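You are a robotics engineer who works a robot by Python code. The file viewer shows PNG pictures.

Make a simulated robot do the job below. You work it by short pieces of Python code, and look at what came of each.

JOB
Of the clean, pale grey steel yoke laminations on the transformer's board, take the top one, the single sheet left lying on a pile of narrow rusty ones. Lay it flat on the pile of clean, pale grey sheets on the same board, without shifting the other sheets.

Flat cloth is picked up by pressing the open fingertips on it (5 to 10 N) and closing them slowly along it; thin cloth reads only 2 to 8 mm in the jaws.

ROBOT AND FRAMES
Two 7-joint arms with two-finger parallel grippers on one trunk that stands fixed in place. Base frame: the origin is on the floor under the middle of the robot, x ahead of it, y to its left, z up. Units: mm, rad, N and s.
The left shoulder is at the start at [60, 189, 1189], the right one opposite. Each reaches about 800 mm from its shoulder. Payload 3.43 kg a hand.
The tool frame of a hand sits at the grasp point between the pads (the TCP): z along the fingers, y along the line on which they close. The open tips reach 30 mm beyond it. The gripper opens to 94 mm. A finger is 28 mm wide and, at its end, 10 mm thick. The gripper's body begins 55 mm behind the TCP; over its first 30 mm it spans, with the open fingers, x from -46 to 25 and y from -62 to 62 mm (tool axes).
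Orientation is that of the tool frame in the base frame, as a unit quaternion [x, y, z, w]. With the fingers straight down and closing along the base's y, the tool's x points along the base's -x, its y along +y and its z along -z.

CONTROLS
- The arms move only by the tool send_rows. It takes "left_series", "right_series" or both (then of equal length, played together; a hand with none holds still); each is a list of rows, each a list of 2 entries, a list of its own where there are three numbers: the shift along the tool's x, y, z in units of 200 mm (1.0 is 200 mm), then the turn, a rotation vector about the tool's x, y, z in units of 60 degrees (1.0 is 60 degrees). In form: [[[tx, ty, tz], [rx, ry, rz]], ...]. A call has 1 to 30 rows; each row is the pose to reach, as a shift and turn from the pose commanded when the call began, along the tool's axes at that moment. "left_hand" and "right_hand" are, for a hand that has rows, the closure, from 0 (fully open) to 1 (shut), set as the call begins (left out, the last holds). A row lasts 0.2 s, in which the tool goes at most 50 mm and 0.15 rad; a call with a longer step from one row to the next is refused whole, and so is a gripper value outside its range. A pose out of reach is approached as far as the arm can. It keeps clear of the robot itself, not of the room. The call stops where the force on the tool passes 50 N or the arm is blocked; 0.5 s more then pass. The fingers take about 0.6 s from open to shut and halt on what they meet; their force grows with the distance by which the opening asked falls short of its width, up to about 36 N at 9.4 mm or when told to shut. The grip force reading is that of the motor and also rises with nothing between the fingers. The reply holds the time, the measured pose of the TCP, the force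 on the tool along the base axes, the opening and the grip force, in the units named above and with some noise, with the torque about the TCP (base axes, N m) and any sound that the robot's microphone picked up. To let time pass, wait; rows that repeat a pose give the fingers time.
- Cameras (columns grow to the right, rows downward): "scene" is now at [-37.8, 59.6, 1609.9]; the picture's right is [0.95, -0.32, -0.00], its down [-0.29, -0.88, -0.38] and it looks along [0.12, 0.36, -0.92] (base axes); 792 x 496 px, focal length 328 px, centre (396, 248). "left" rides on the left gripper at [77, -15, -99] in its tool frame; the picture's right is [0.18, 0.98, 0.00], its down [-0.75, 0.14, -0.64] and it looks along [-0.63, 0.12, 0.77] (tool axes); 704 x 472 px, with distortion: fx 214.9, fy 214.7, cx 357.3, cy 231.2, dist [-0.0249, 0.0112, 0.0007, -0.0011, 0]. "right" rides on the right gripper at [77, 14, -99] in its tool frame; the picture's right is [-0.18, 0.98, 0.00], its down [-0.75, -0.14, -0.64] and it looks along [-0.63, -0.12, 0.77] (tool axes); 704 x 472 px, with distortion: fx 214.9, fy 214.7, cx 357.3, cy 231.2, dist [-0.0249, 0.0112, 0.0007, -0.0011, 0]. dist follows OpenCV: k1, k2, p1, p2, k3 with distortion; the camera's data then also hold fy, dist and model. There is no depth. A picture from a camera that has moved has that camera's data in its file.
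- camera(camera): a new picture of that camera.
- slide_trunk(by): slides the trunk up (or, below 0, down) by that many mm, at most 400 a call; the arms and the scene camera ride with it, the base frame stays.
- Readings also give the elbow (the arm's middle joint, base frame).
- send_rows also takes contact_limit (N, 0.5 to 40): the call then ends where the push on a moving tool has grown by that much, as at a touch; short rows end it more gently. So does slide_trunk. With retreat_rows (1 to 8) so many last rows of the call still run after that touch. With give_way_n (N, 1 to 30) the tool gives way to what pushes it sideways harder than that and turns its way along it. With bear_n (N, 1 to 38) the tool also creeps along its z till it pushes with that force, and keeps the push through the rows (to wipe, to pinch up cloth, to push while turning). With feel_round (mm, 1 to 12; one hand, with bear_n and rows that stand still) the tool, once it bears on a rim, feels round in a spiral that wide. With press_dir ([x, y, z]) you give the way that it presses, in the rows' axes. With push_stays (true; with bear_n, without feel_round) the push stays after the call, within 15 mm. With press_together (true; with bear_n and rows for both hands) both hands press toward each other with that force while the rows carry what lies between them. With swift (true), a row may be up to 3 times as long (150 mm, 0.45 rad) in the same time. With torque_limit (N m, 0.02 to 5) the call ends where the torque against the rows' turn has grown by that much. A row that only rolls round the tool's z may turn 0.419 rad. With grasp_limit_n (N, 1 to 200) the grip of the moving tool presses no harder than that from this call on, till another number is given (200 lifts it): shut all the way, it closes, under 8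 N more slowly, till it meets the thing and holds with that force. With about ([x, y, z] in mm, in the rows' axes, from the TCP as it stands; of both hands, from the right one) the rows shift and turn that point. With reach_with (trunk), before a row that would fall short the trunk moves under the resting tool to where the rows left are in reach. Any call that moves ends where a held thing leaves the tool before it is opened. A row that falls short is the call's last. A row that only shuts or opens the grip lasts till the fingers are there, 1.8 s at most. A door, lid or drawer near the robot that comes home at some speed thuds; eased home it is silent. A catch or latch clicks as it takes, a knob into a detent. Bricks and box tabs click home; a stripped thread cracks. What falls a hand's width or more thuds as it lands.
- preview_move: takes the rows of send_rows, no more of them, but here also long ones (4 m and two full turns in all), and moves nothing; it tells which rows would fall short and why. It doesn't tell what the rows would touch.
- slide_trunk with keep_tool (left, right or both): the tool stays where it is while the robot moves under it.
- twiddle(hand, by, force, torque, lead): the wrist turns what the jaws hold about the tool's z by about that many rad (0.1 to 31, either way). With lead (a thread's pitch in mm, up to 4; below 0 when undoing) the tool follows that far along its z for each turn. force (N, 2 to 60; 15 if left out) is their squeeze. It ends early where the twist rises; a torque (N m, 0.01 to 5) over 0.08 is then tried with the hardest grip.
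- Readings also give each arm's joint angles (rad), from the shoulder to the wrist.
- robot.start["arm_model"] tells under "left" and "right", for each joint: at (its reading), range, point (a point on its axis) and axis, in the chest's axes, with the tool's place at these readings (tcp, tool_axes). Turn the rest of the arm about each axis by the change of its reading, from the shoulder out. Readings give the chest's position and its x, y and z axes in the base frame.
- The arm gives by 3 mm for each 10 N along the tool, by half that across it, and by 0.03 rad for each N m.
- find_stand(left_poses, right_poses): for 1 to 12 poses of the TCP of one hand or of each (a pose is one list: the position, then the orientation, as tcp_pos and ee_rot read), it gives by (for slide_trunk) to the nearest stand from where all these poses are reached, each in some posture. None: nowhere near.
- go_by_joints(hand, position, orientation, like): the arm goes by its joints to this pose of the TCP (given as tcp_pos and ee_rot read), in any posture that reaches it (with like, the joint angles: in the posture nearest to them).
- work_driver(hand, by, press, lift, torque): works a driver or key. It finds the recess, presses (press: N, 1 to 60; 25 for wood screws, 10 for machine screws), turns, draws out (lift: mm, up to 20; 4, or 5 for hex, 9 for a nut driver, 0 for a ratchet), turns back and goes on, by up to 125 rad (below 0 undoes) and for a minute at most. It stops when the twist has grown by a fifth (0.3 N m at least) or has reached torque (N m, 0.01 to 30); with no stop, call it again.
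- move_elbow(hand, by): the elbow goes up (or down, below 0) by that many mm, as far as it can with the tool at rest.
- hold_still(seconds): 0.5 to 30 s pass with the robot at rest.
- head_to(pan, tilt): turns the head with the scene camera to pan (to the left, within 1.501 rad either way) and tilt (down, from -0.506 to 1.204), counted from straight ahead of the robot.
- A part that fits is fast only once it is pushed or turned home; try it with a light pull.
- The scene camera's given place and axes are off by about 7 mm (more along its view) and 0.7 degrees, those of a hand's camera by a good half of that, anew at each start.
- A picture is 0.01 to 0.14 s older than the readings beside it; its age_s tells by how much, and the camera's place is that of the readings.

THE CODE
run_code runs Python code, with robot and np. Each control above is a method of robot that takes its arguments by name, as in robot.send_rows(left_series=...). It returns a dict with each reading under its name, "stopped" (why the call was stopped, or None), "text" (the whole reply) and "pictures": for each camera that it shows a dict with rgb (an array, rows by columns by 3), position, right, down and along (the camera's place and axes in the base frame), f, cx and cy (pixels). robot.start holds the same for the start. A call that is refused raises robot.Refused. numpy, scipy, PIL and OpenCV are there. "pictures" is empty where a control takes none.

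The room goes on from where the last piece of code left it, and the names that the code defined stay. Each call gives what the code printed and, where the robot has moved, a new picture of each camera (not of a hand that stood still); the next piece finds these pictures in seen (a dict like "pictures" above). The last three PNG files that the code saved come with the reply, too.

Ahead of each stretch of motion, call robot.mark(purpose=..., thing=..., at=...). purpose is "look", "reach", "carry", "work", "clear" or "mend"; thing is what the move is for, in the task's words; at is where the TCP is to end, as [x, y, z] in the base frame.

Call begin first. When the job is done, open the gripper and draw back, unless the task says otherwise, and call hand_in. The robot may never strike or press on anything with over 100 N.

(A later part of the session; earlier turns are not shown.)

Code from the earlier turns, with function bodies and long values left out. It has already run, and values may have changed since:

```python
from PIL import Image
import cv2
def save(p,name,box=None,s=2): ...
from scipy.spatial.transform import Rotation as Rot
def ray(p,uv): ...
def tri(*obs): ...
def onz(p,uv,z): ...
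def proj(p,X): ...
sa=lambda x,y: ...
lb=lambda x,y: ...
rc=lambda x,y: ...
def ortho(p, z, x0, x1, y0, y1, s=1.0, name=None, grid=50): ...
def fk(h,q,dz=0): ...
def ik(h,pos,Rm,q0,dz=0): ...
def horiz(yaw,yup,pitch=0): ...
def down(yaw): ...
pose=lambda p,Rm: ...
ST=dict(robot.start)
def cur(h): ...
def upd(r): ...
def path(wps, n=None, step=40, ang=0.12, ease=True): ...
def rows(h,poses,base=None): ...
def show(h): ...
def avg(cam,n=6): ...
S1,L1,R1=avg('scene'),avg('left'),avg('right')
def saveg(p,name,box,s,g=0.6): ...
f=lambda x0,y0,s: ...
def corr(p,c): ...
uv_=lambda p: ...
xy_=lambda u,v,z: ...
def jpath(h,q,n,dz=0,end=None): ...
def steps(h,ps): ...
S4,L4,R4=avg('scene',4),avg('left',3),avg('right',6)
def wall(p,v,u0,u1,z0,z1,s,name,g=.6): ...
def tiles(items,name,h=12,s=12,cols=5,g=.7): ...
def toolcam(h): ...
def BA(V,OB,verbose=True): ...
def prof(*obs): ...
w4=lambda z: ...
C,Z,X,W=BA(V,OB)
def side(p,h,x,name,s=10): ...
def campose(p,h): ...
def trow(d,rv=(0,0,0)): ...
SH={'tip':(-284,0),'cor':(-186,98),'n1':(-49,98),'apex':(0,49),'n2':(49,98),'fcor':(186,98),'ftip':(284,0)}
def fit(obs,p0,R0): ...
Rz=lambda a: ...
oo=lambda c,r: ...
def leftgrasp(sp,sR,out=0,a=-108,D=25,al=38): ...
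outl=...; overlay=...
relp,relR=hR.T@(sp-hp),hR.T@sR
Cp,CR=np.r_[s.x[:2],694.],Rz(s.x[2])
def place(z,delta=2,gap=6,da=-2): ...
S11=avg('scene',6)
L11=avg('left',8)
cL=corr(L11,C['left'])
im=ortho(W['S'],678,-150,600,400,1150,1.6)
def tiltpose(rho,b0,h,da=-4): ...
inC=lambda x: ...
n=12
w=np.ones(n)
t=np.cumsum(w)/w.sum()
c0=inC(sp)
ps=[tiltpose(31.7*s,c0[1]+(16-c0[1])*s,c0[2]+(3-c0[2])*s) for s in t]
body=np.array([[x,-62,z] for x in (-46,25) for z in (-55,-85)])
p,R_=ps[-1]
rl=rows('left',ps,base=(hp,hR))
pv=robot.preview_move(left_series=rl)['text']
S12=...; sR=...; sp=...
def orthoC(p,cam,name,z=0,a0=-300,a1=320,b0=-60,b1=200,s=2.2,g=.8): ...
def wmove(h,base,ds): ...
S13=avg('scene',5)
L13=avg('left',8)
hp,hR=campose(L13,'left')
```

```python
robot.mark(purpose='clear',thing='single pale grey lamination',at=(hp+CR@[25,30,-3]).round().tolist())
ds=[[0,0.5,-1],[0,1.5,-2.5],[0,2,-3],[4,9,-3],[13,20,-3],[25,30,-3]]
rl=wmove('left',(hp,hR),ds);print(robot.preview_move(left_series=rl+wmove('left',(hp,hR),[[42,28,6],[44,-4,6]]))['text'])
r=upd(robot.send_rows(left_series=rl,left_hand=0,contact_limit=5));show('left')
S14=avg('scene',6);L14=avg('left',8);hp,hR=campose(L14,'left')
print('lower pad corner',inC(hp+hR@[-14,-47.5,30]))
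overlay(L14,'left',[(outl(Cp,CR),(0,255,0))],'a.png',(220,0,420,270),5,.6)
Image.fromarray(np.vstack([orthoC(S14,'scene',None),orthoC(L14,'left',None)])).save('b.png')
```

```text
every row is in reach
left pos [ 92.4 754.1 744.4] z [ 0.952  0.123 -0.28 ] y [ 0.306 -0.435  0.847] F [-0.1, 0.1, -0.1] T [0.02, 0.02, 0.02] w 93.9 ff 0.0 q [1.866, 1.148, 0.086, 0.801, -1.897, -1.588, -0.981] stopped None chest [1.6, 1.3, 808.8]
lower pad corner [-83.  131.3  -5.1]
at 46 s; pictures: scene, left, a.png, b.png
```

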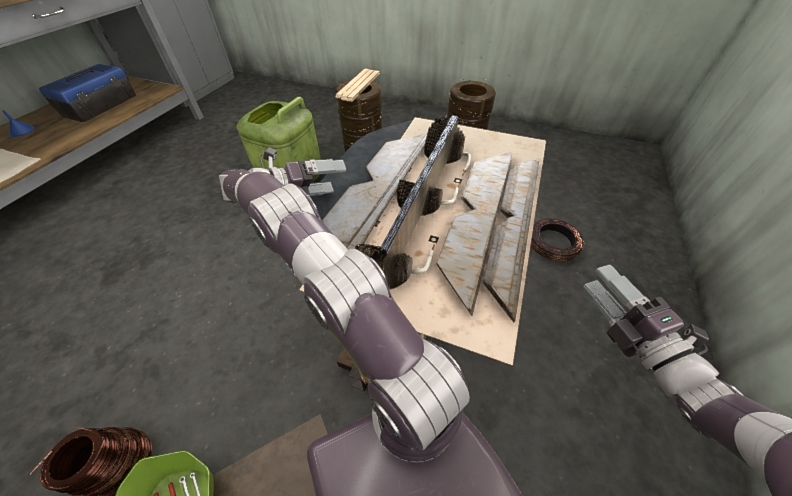

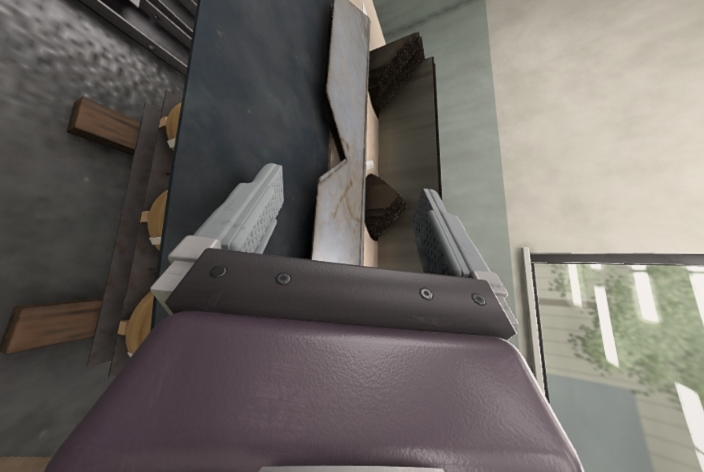

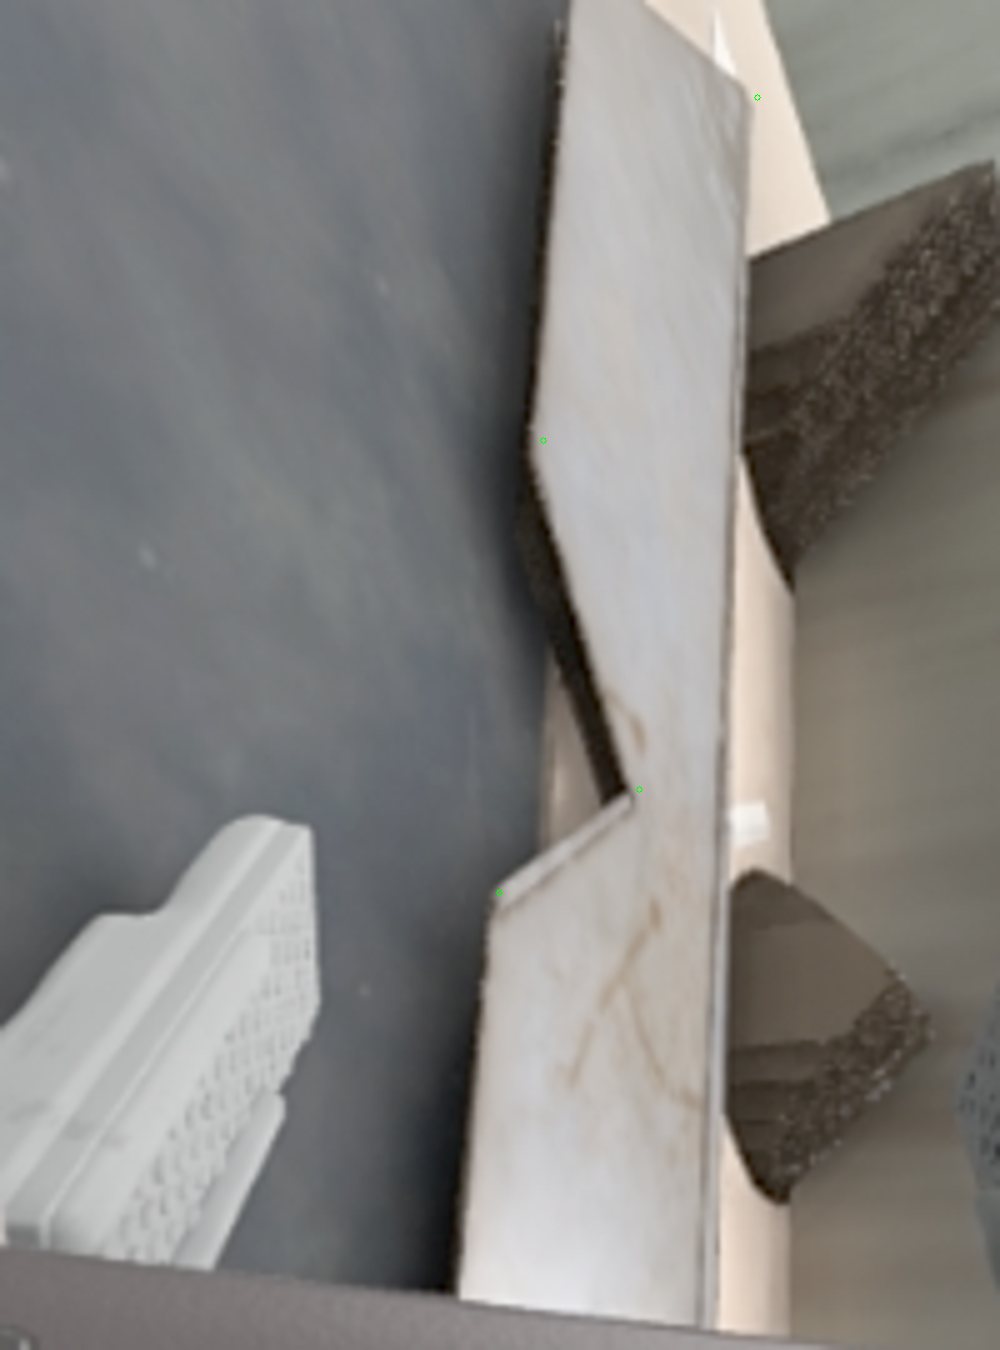

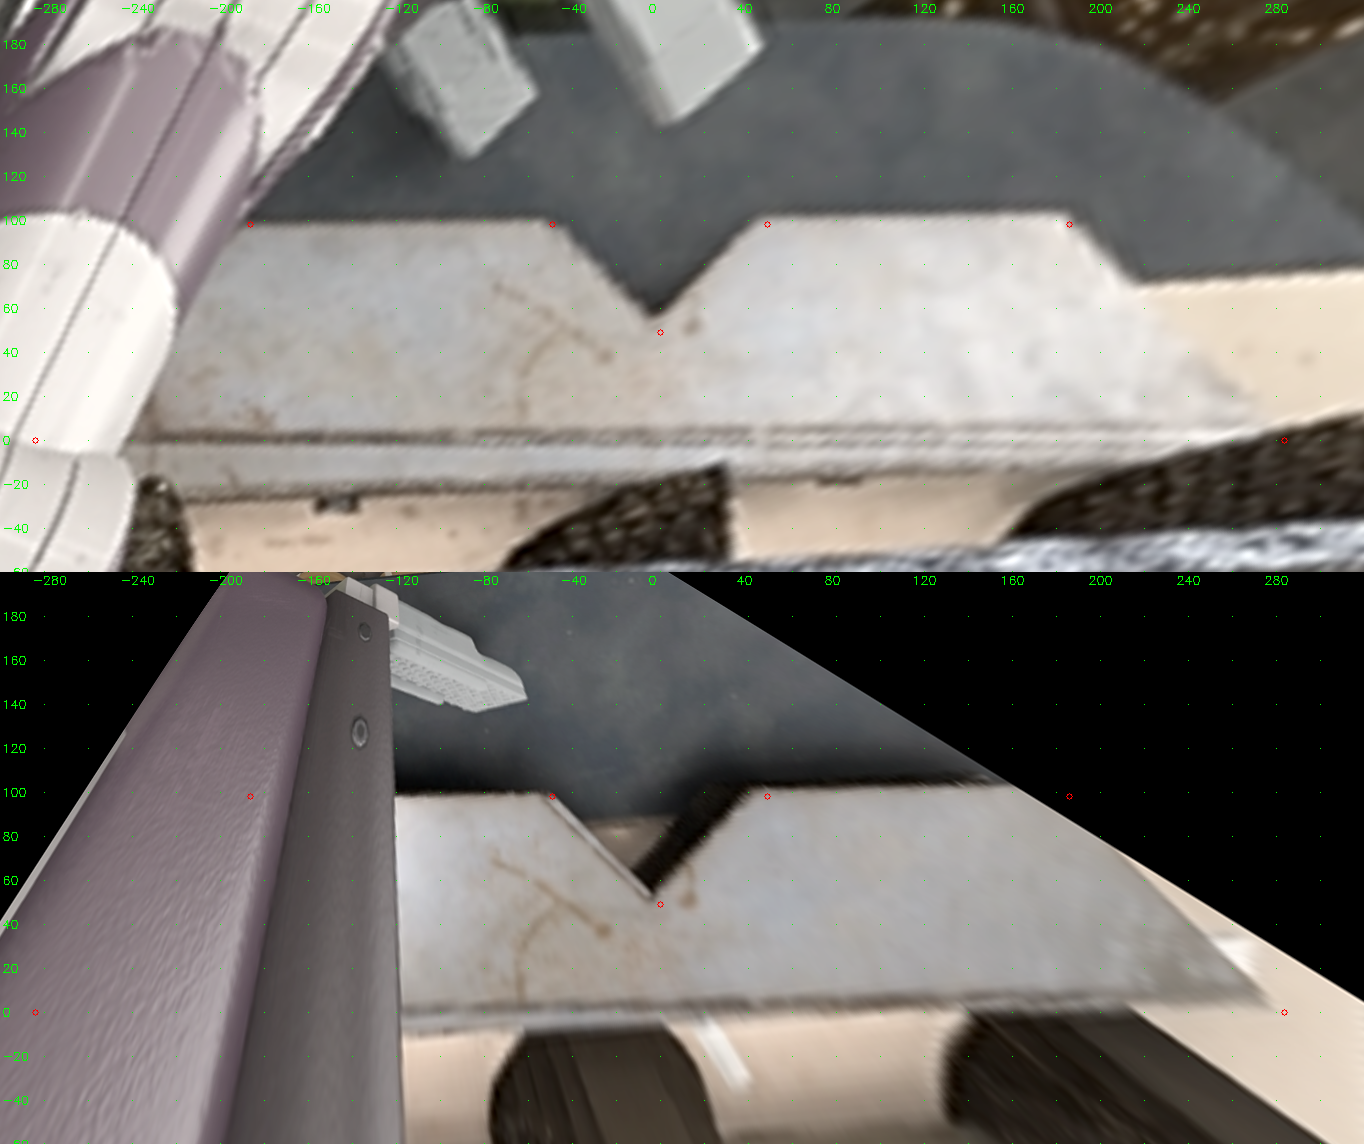

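```python
tg=np.array([20,745,880.])
rl=rows('left',path([(hp,hR),(tg,hR)],n=7),base=(hp,hR));pv=robot.preview_move(left_series=rl)['text'];print(pv)
if pv.strip()=='every row is in reach':
    robot.mark(purpose='clear',thing='single pale grey lamination',at=tg.tolist())
    r=upd(robot.send_rows(left_series=rl));show('left');show('right')
S15=avg('scene',6);L15=avg('left',6)
Image.fromarray(np.vstack([orthoC(L1,'left',None,b1=140),orthoC(S15,'scene',None,b1=140),orthoC(L15,'left',None,b1=140)])).save('a.png')
save(S15,'b.png',(280,100,570,370),5)
Image.fromarray(np.hstack([ortho(corr(S4,C['scene']),700,200,760,200,760,1.4),ortho(corr(S15,C['scene']),700,200,760,200,760,1.4)])).save('c.png')
```

```text
every row is in reach
left pos [ 19.3 745.  881.4] z [ 0.951  0.126 -0.282] y [ 0.308 -0.434  0.847] F [0.5, 0.3, -0.1] T [-0.03, -0.01, 0.01] w 93.9 ff 0.0 q [1.99, 1.297, -0.18, 0.386, -1.848, -1.868, -0.508] stopped None chest [1.1, 2.2, 806.1]
right pos [449.4 219.6 765. ] z [0.102 0.995 0.   ] y [ 0.006 -0.    -1.   ] F [-0.8, -0.5, 0.2] T [0.01, 0.01, 0.0] w 37.8 ff 0.0 q [-0.501, 0.394, 0.946, 1.127, -1.073, -1.211, -0.997] stopped None chest [1.1, 2.2, 806.1]
at 48 s; pictures: scene, left, a.png, b.png, c.png
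```

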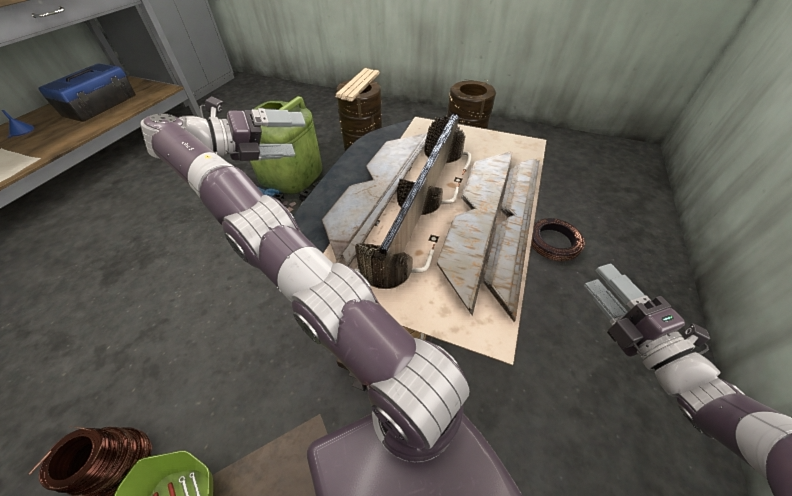

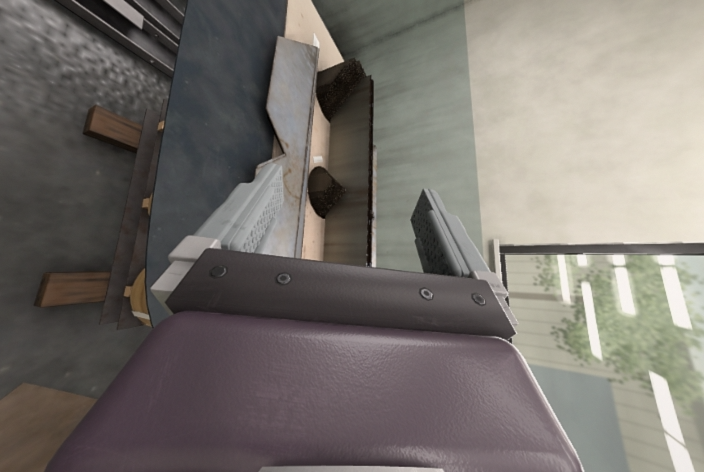

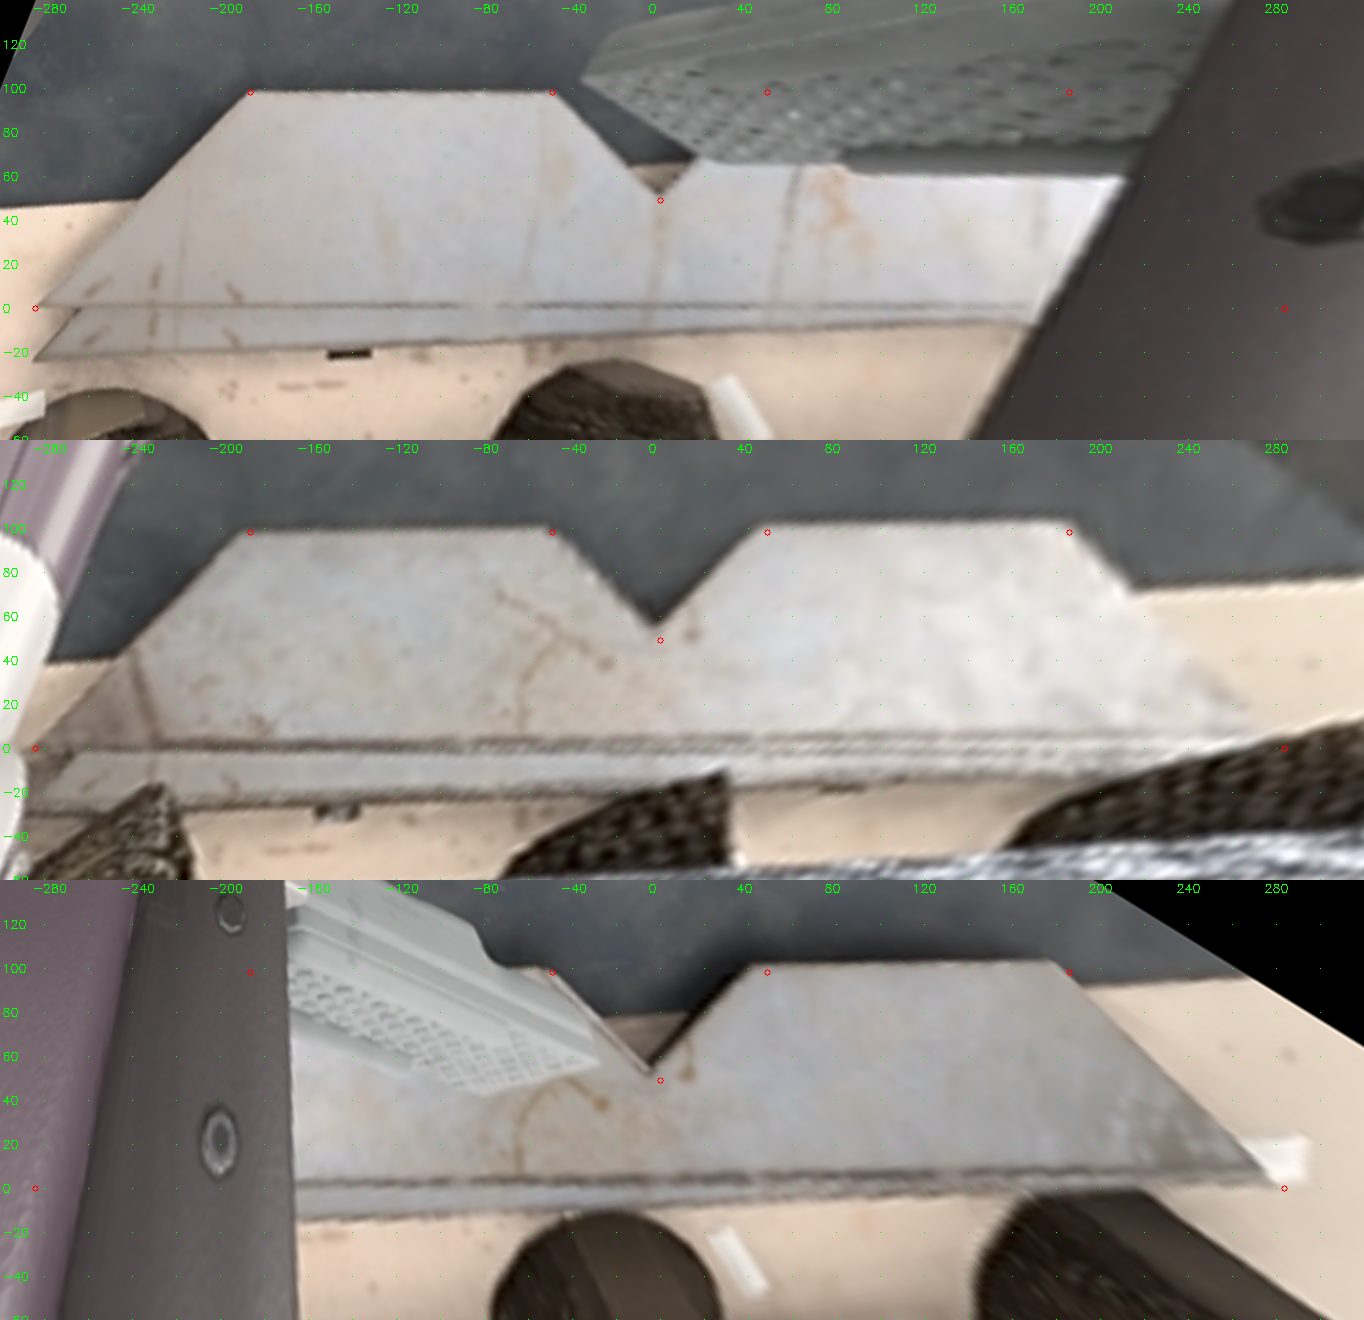

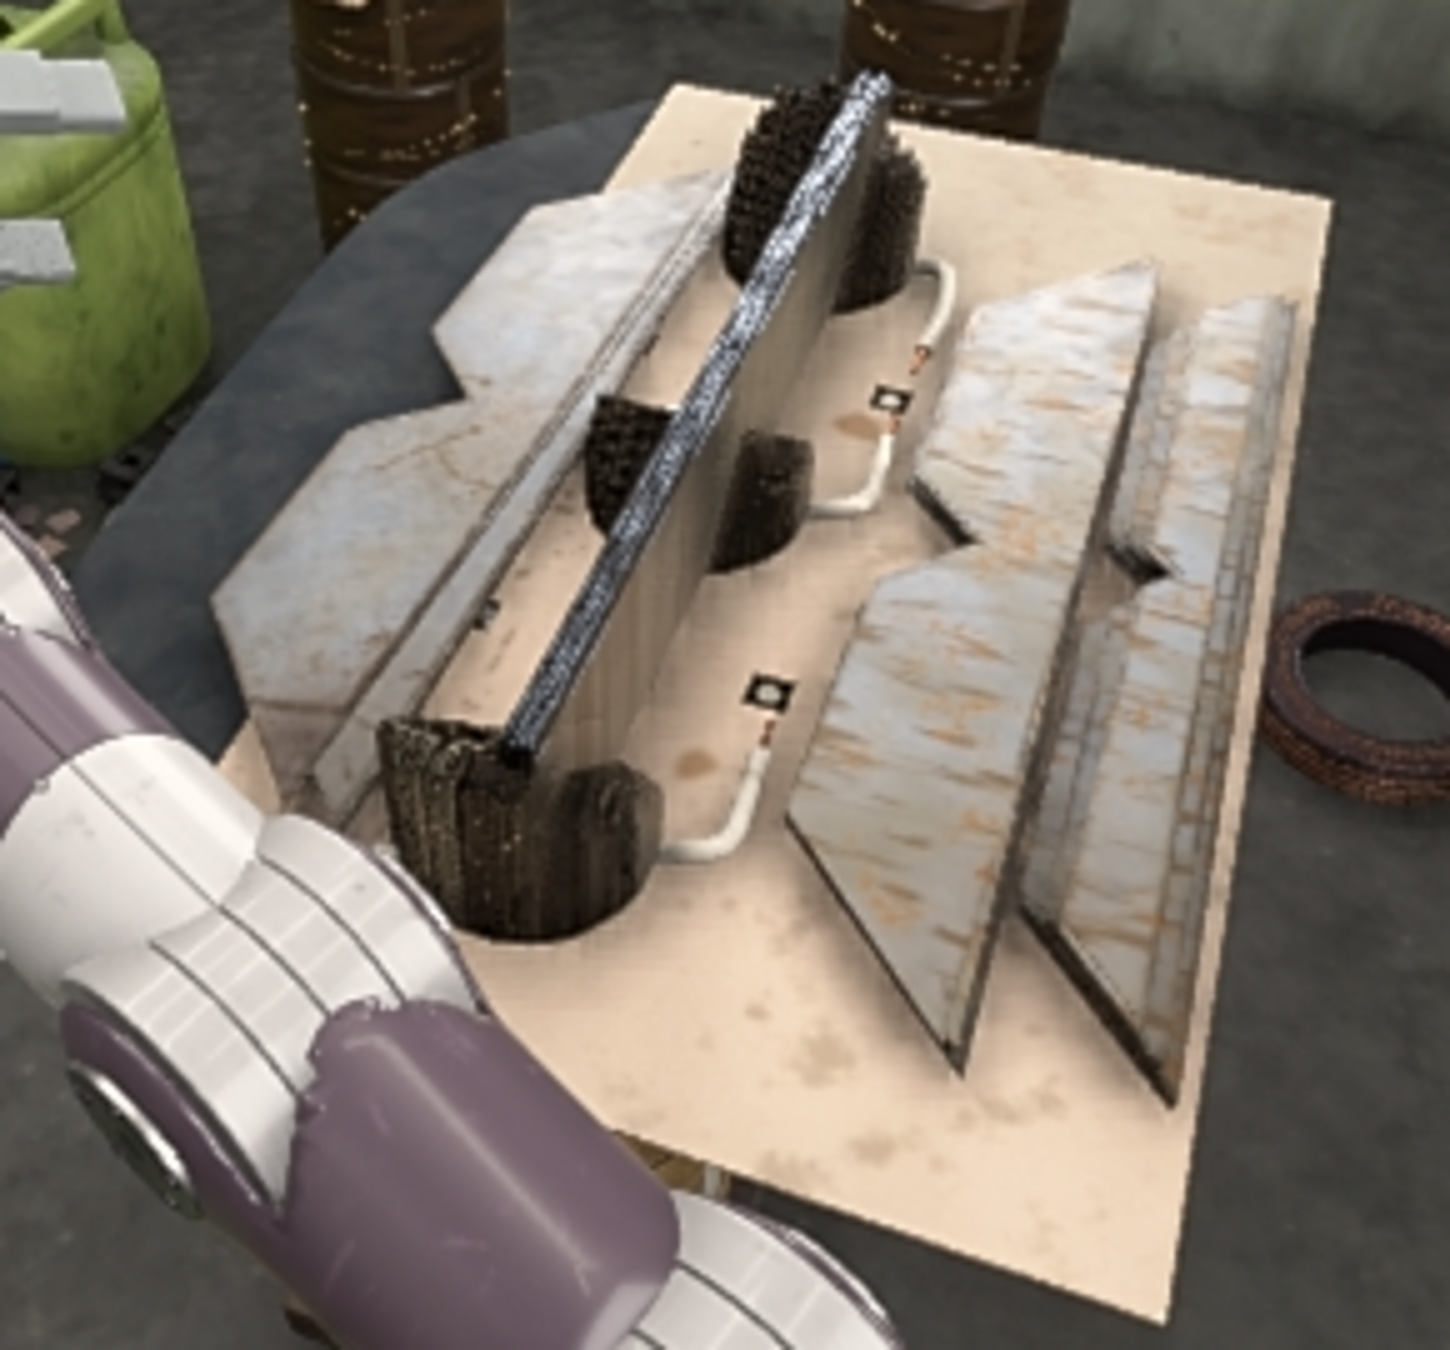

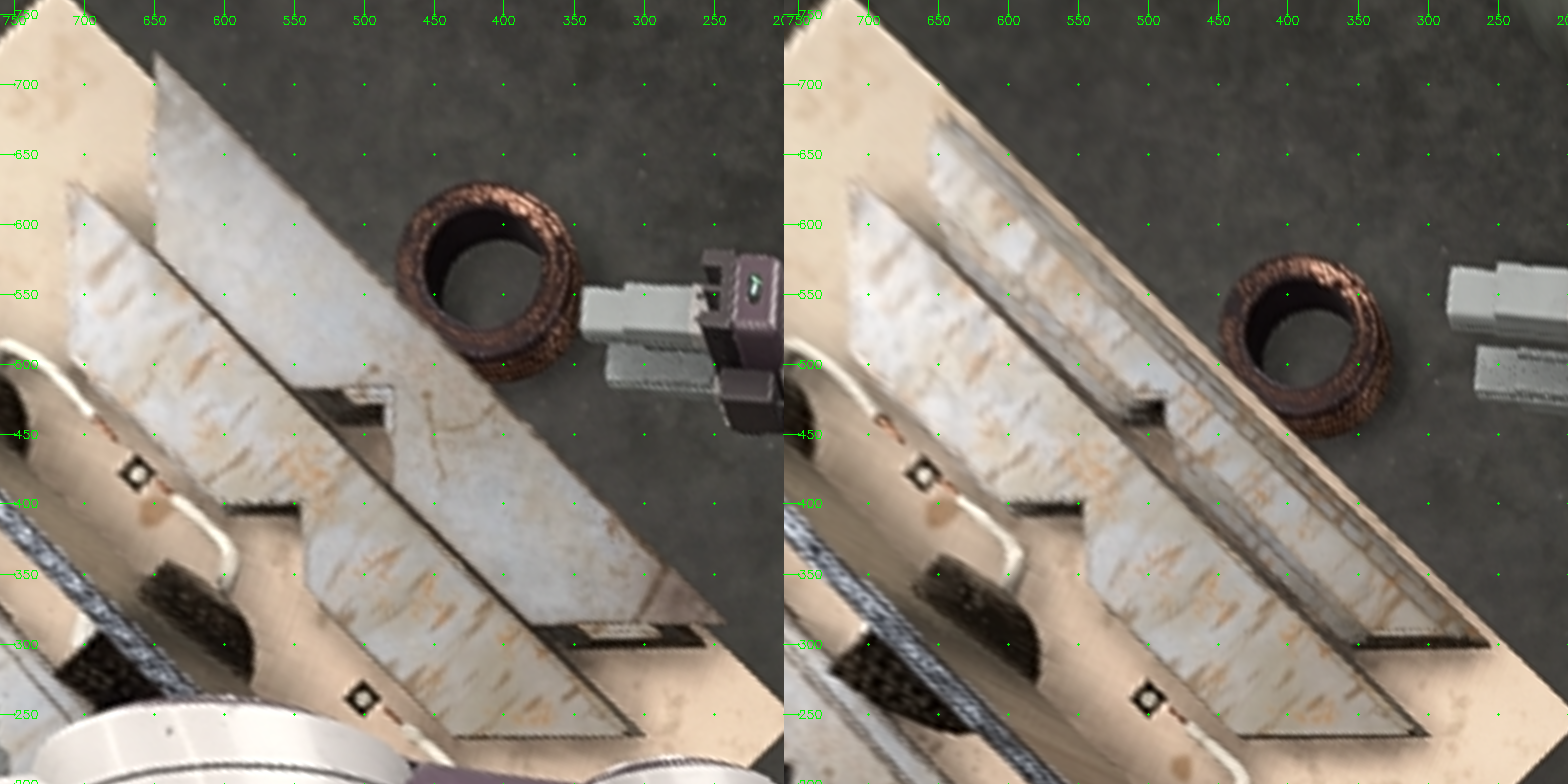

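Request:
hand_in()

```text
Handed in.
```

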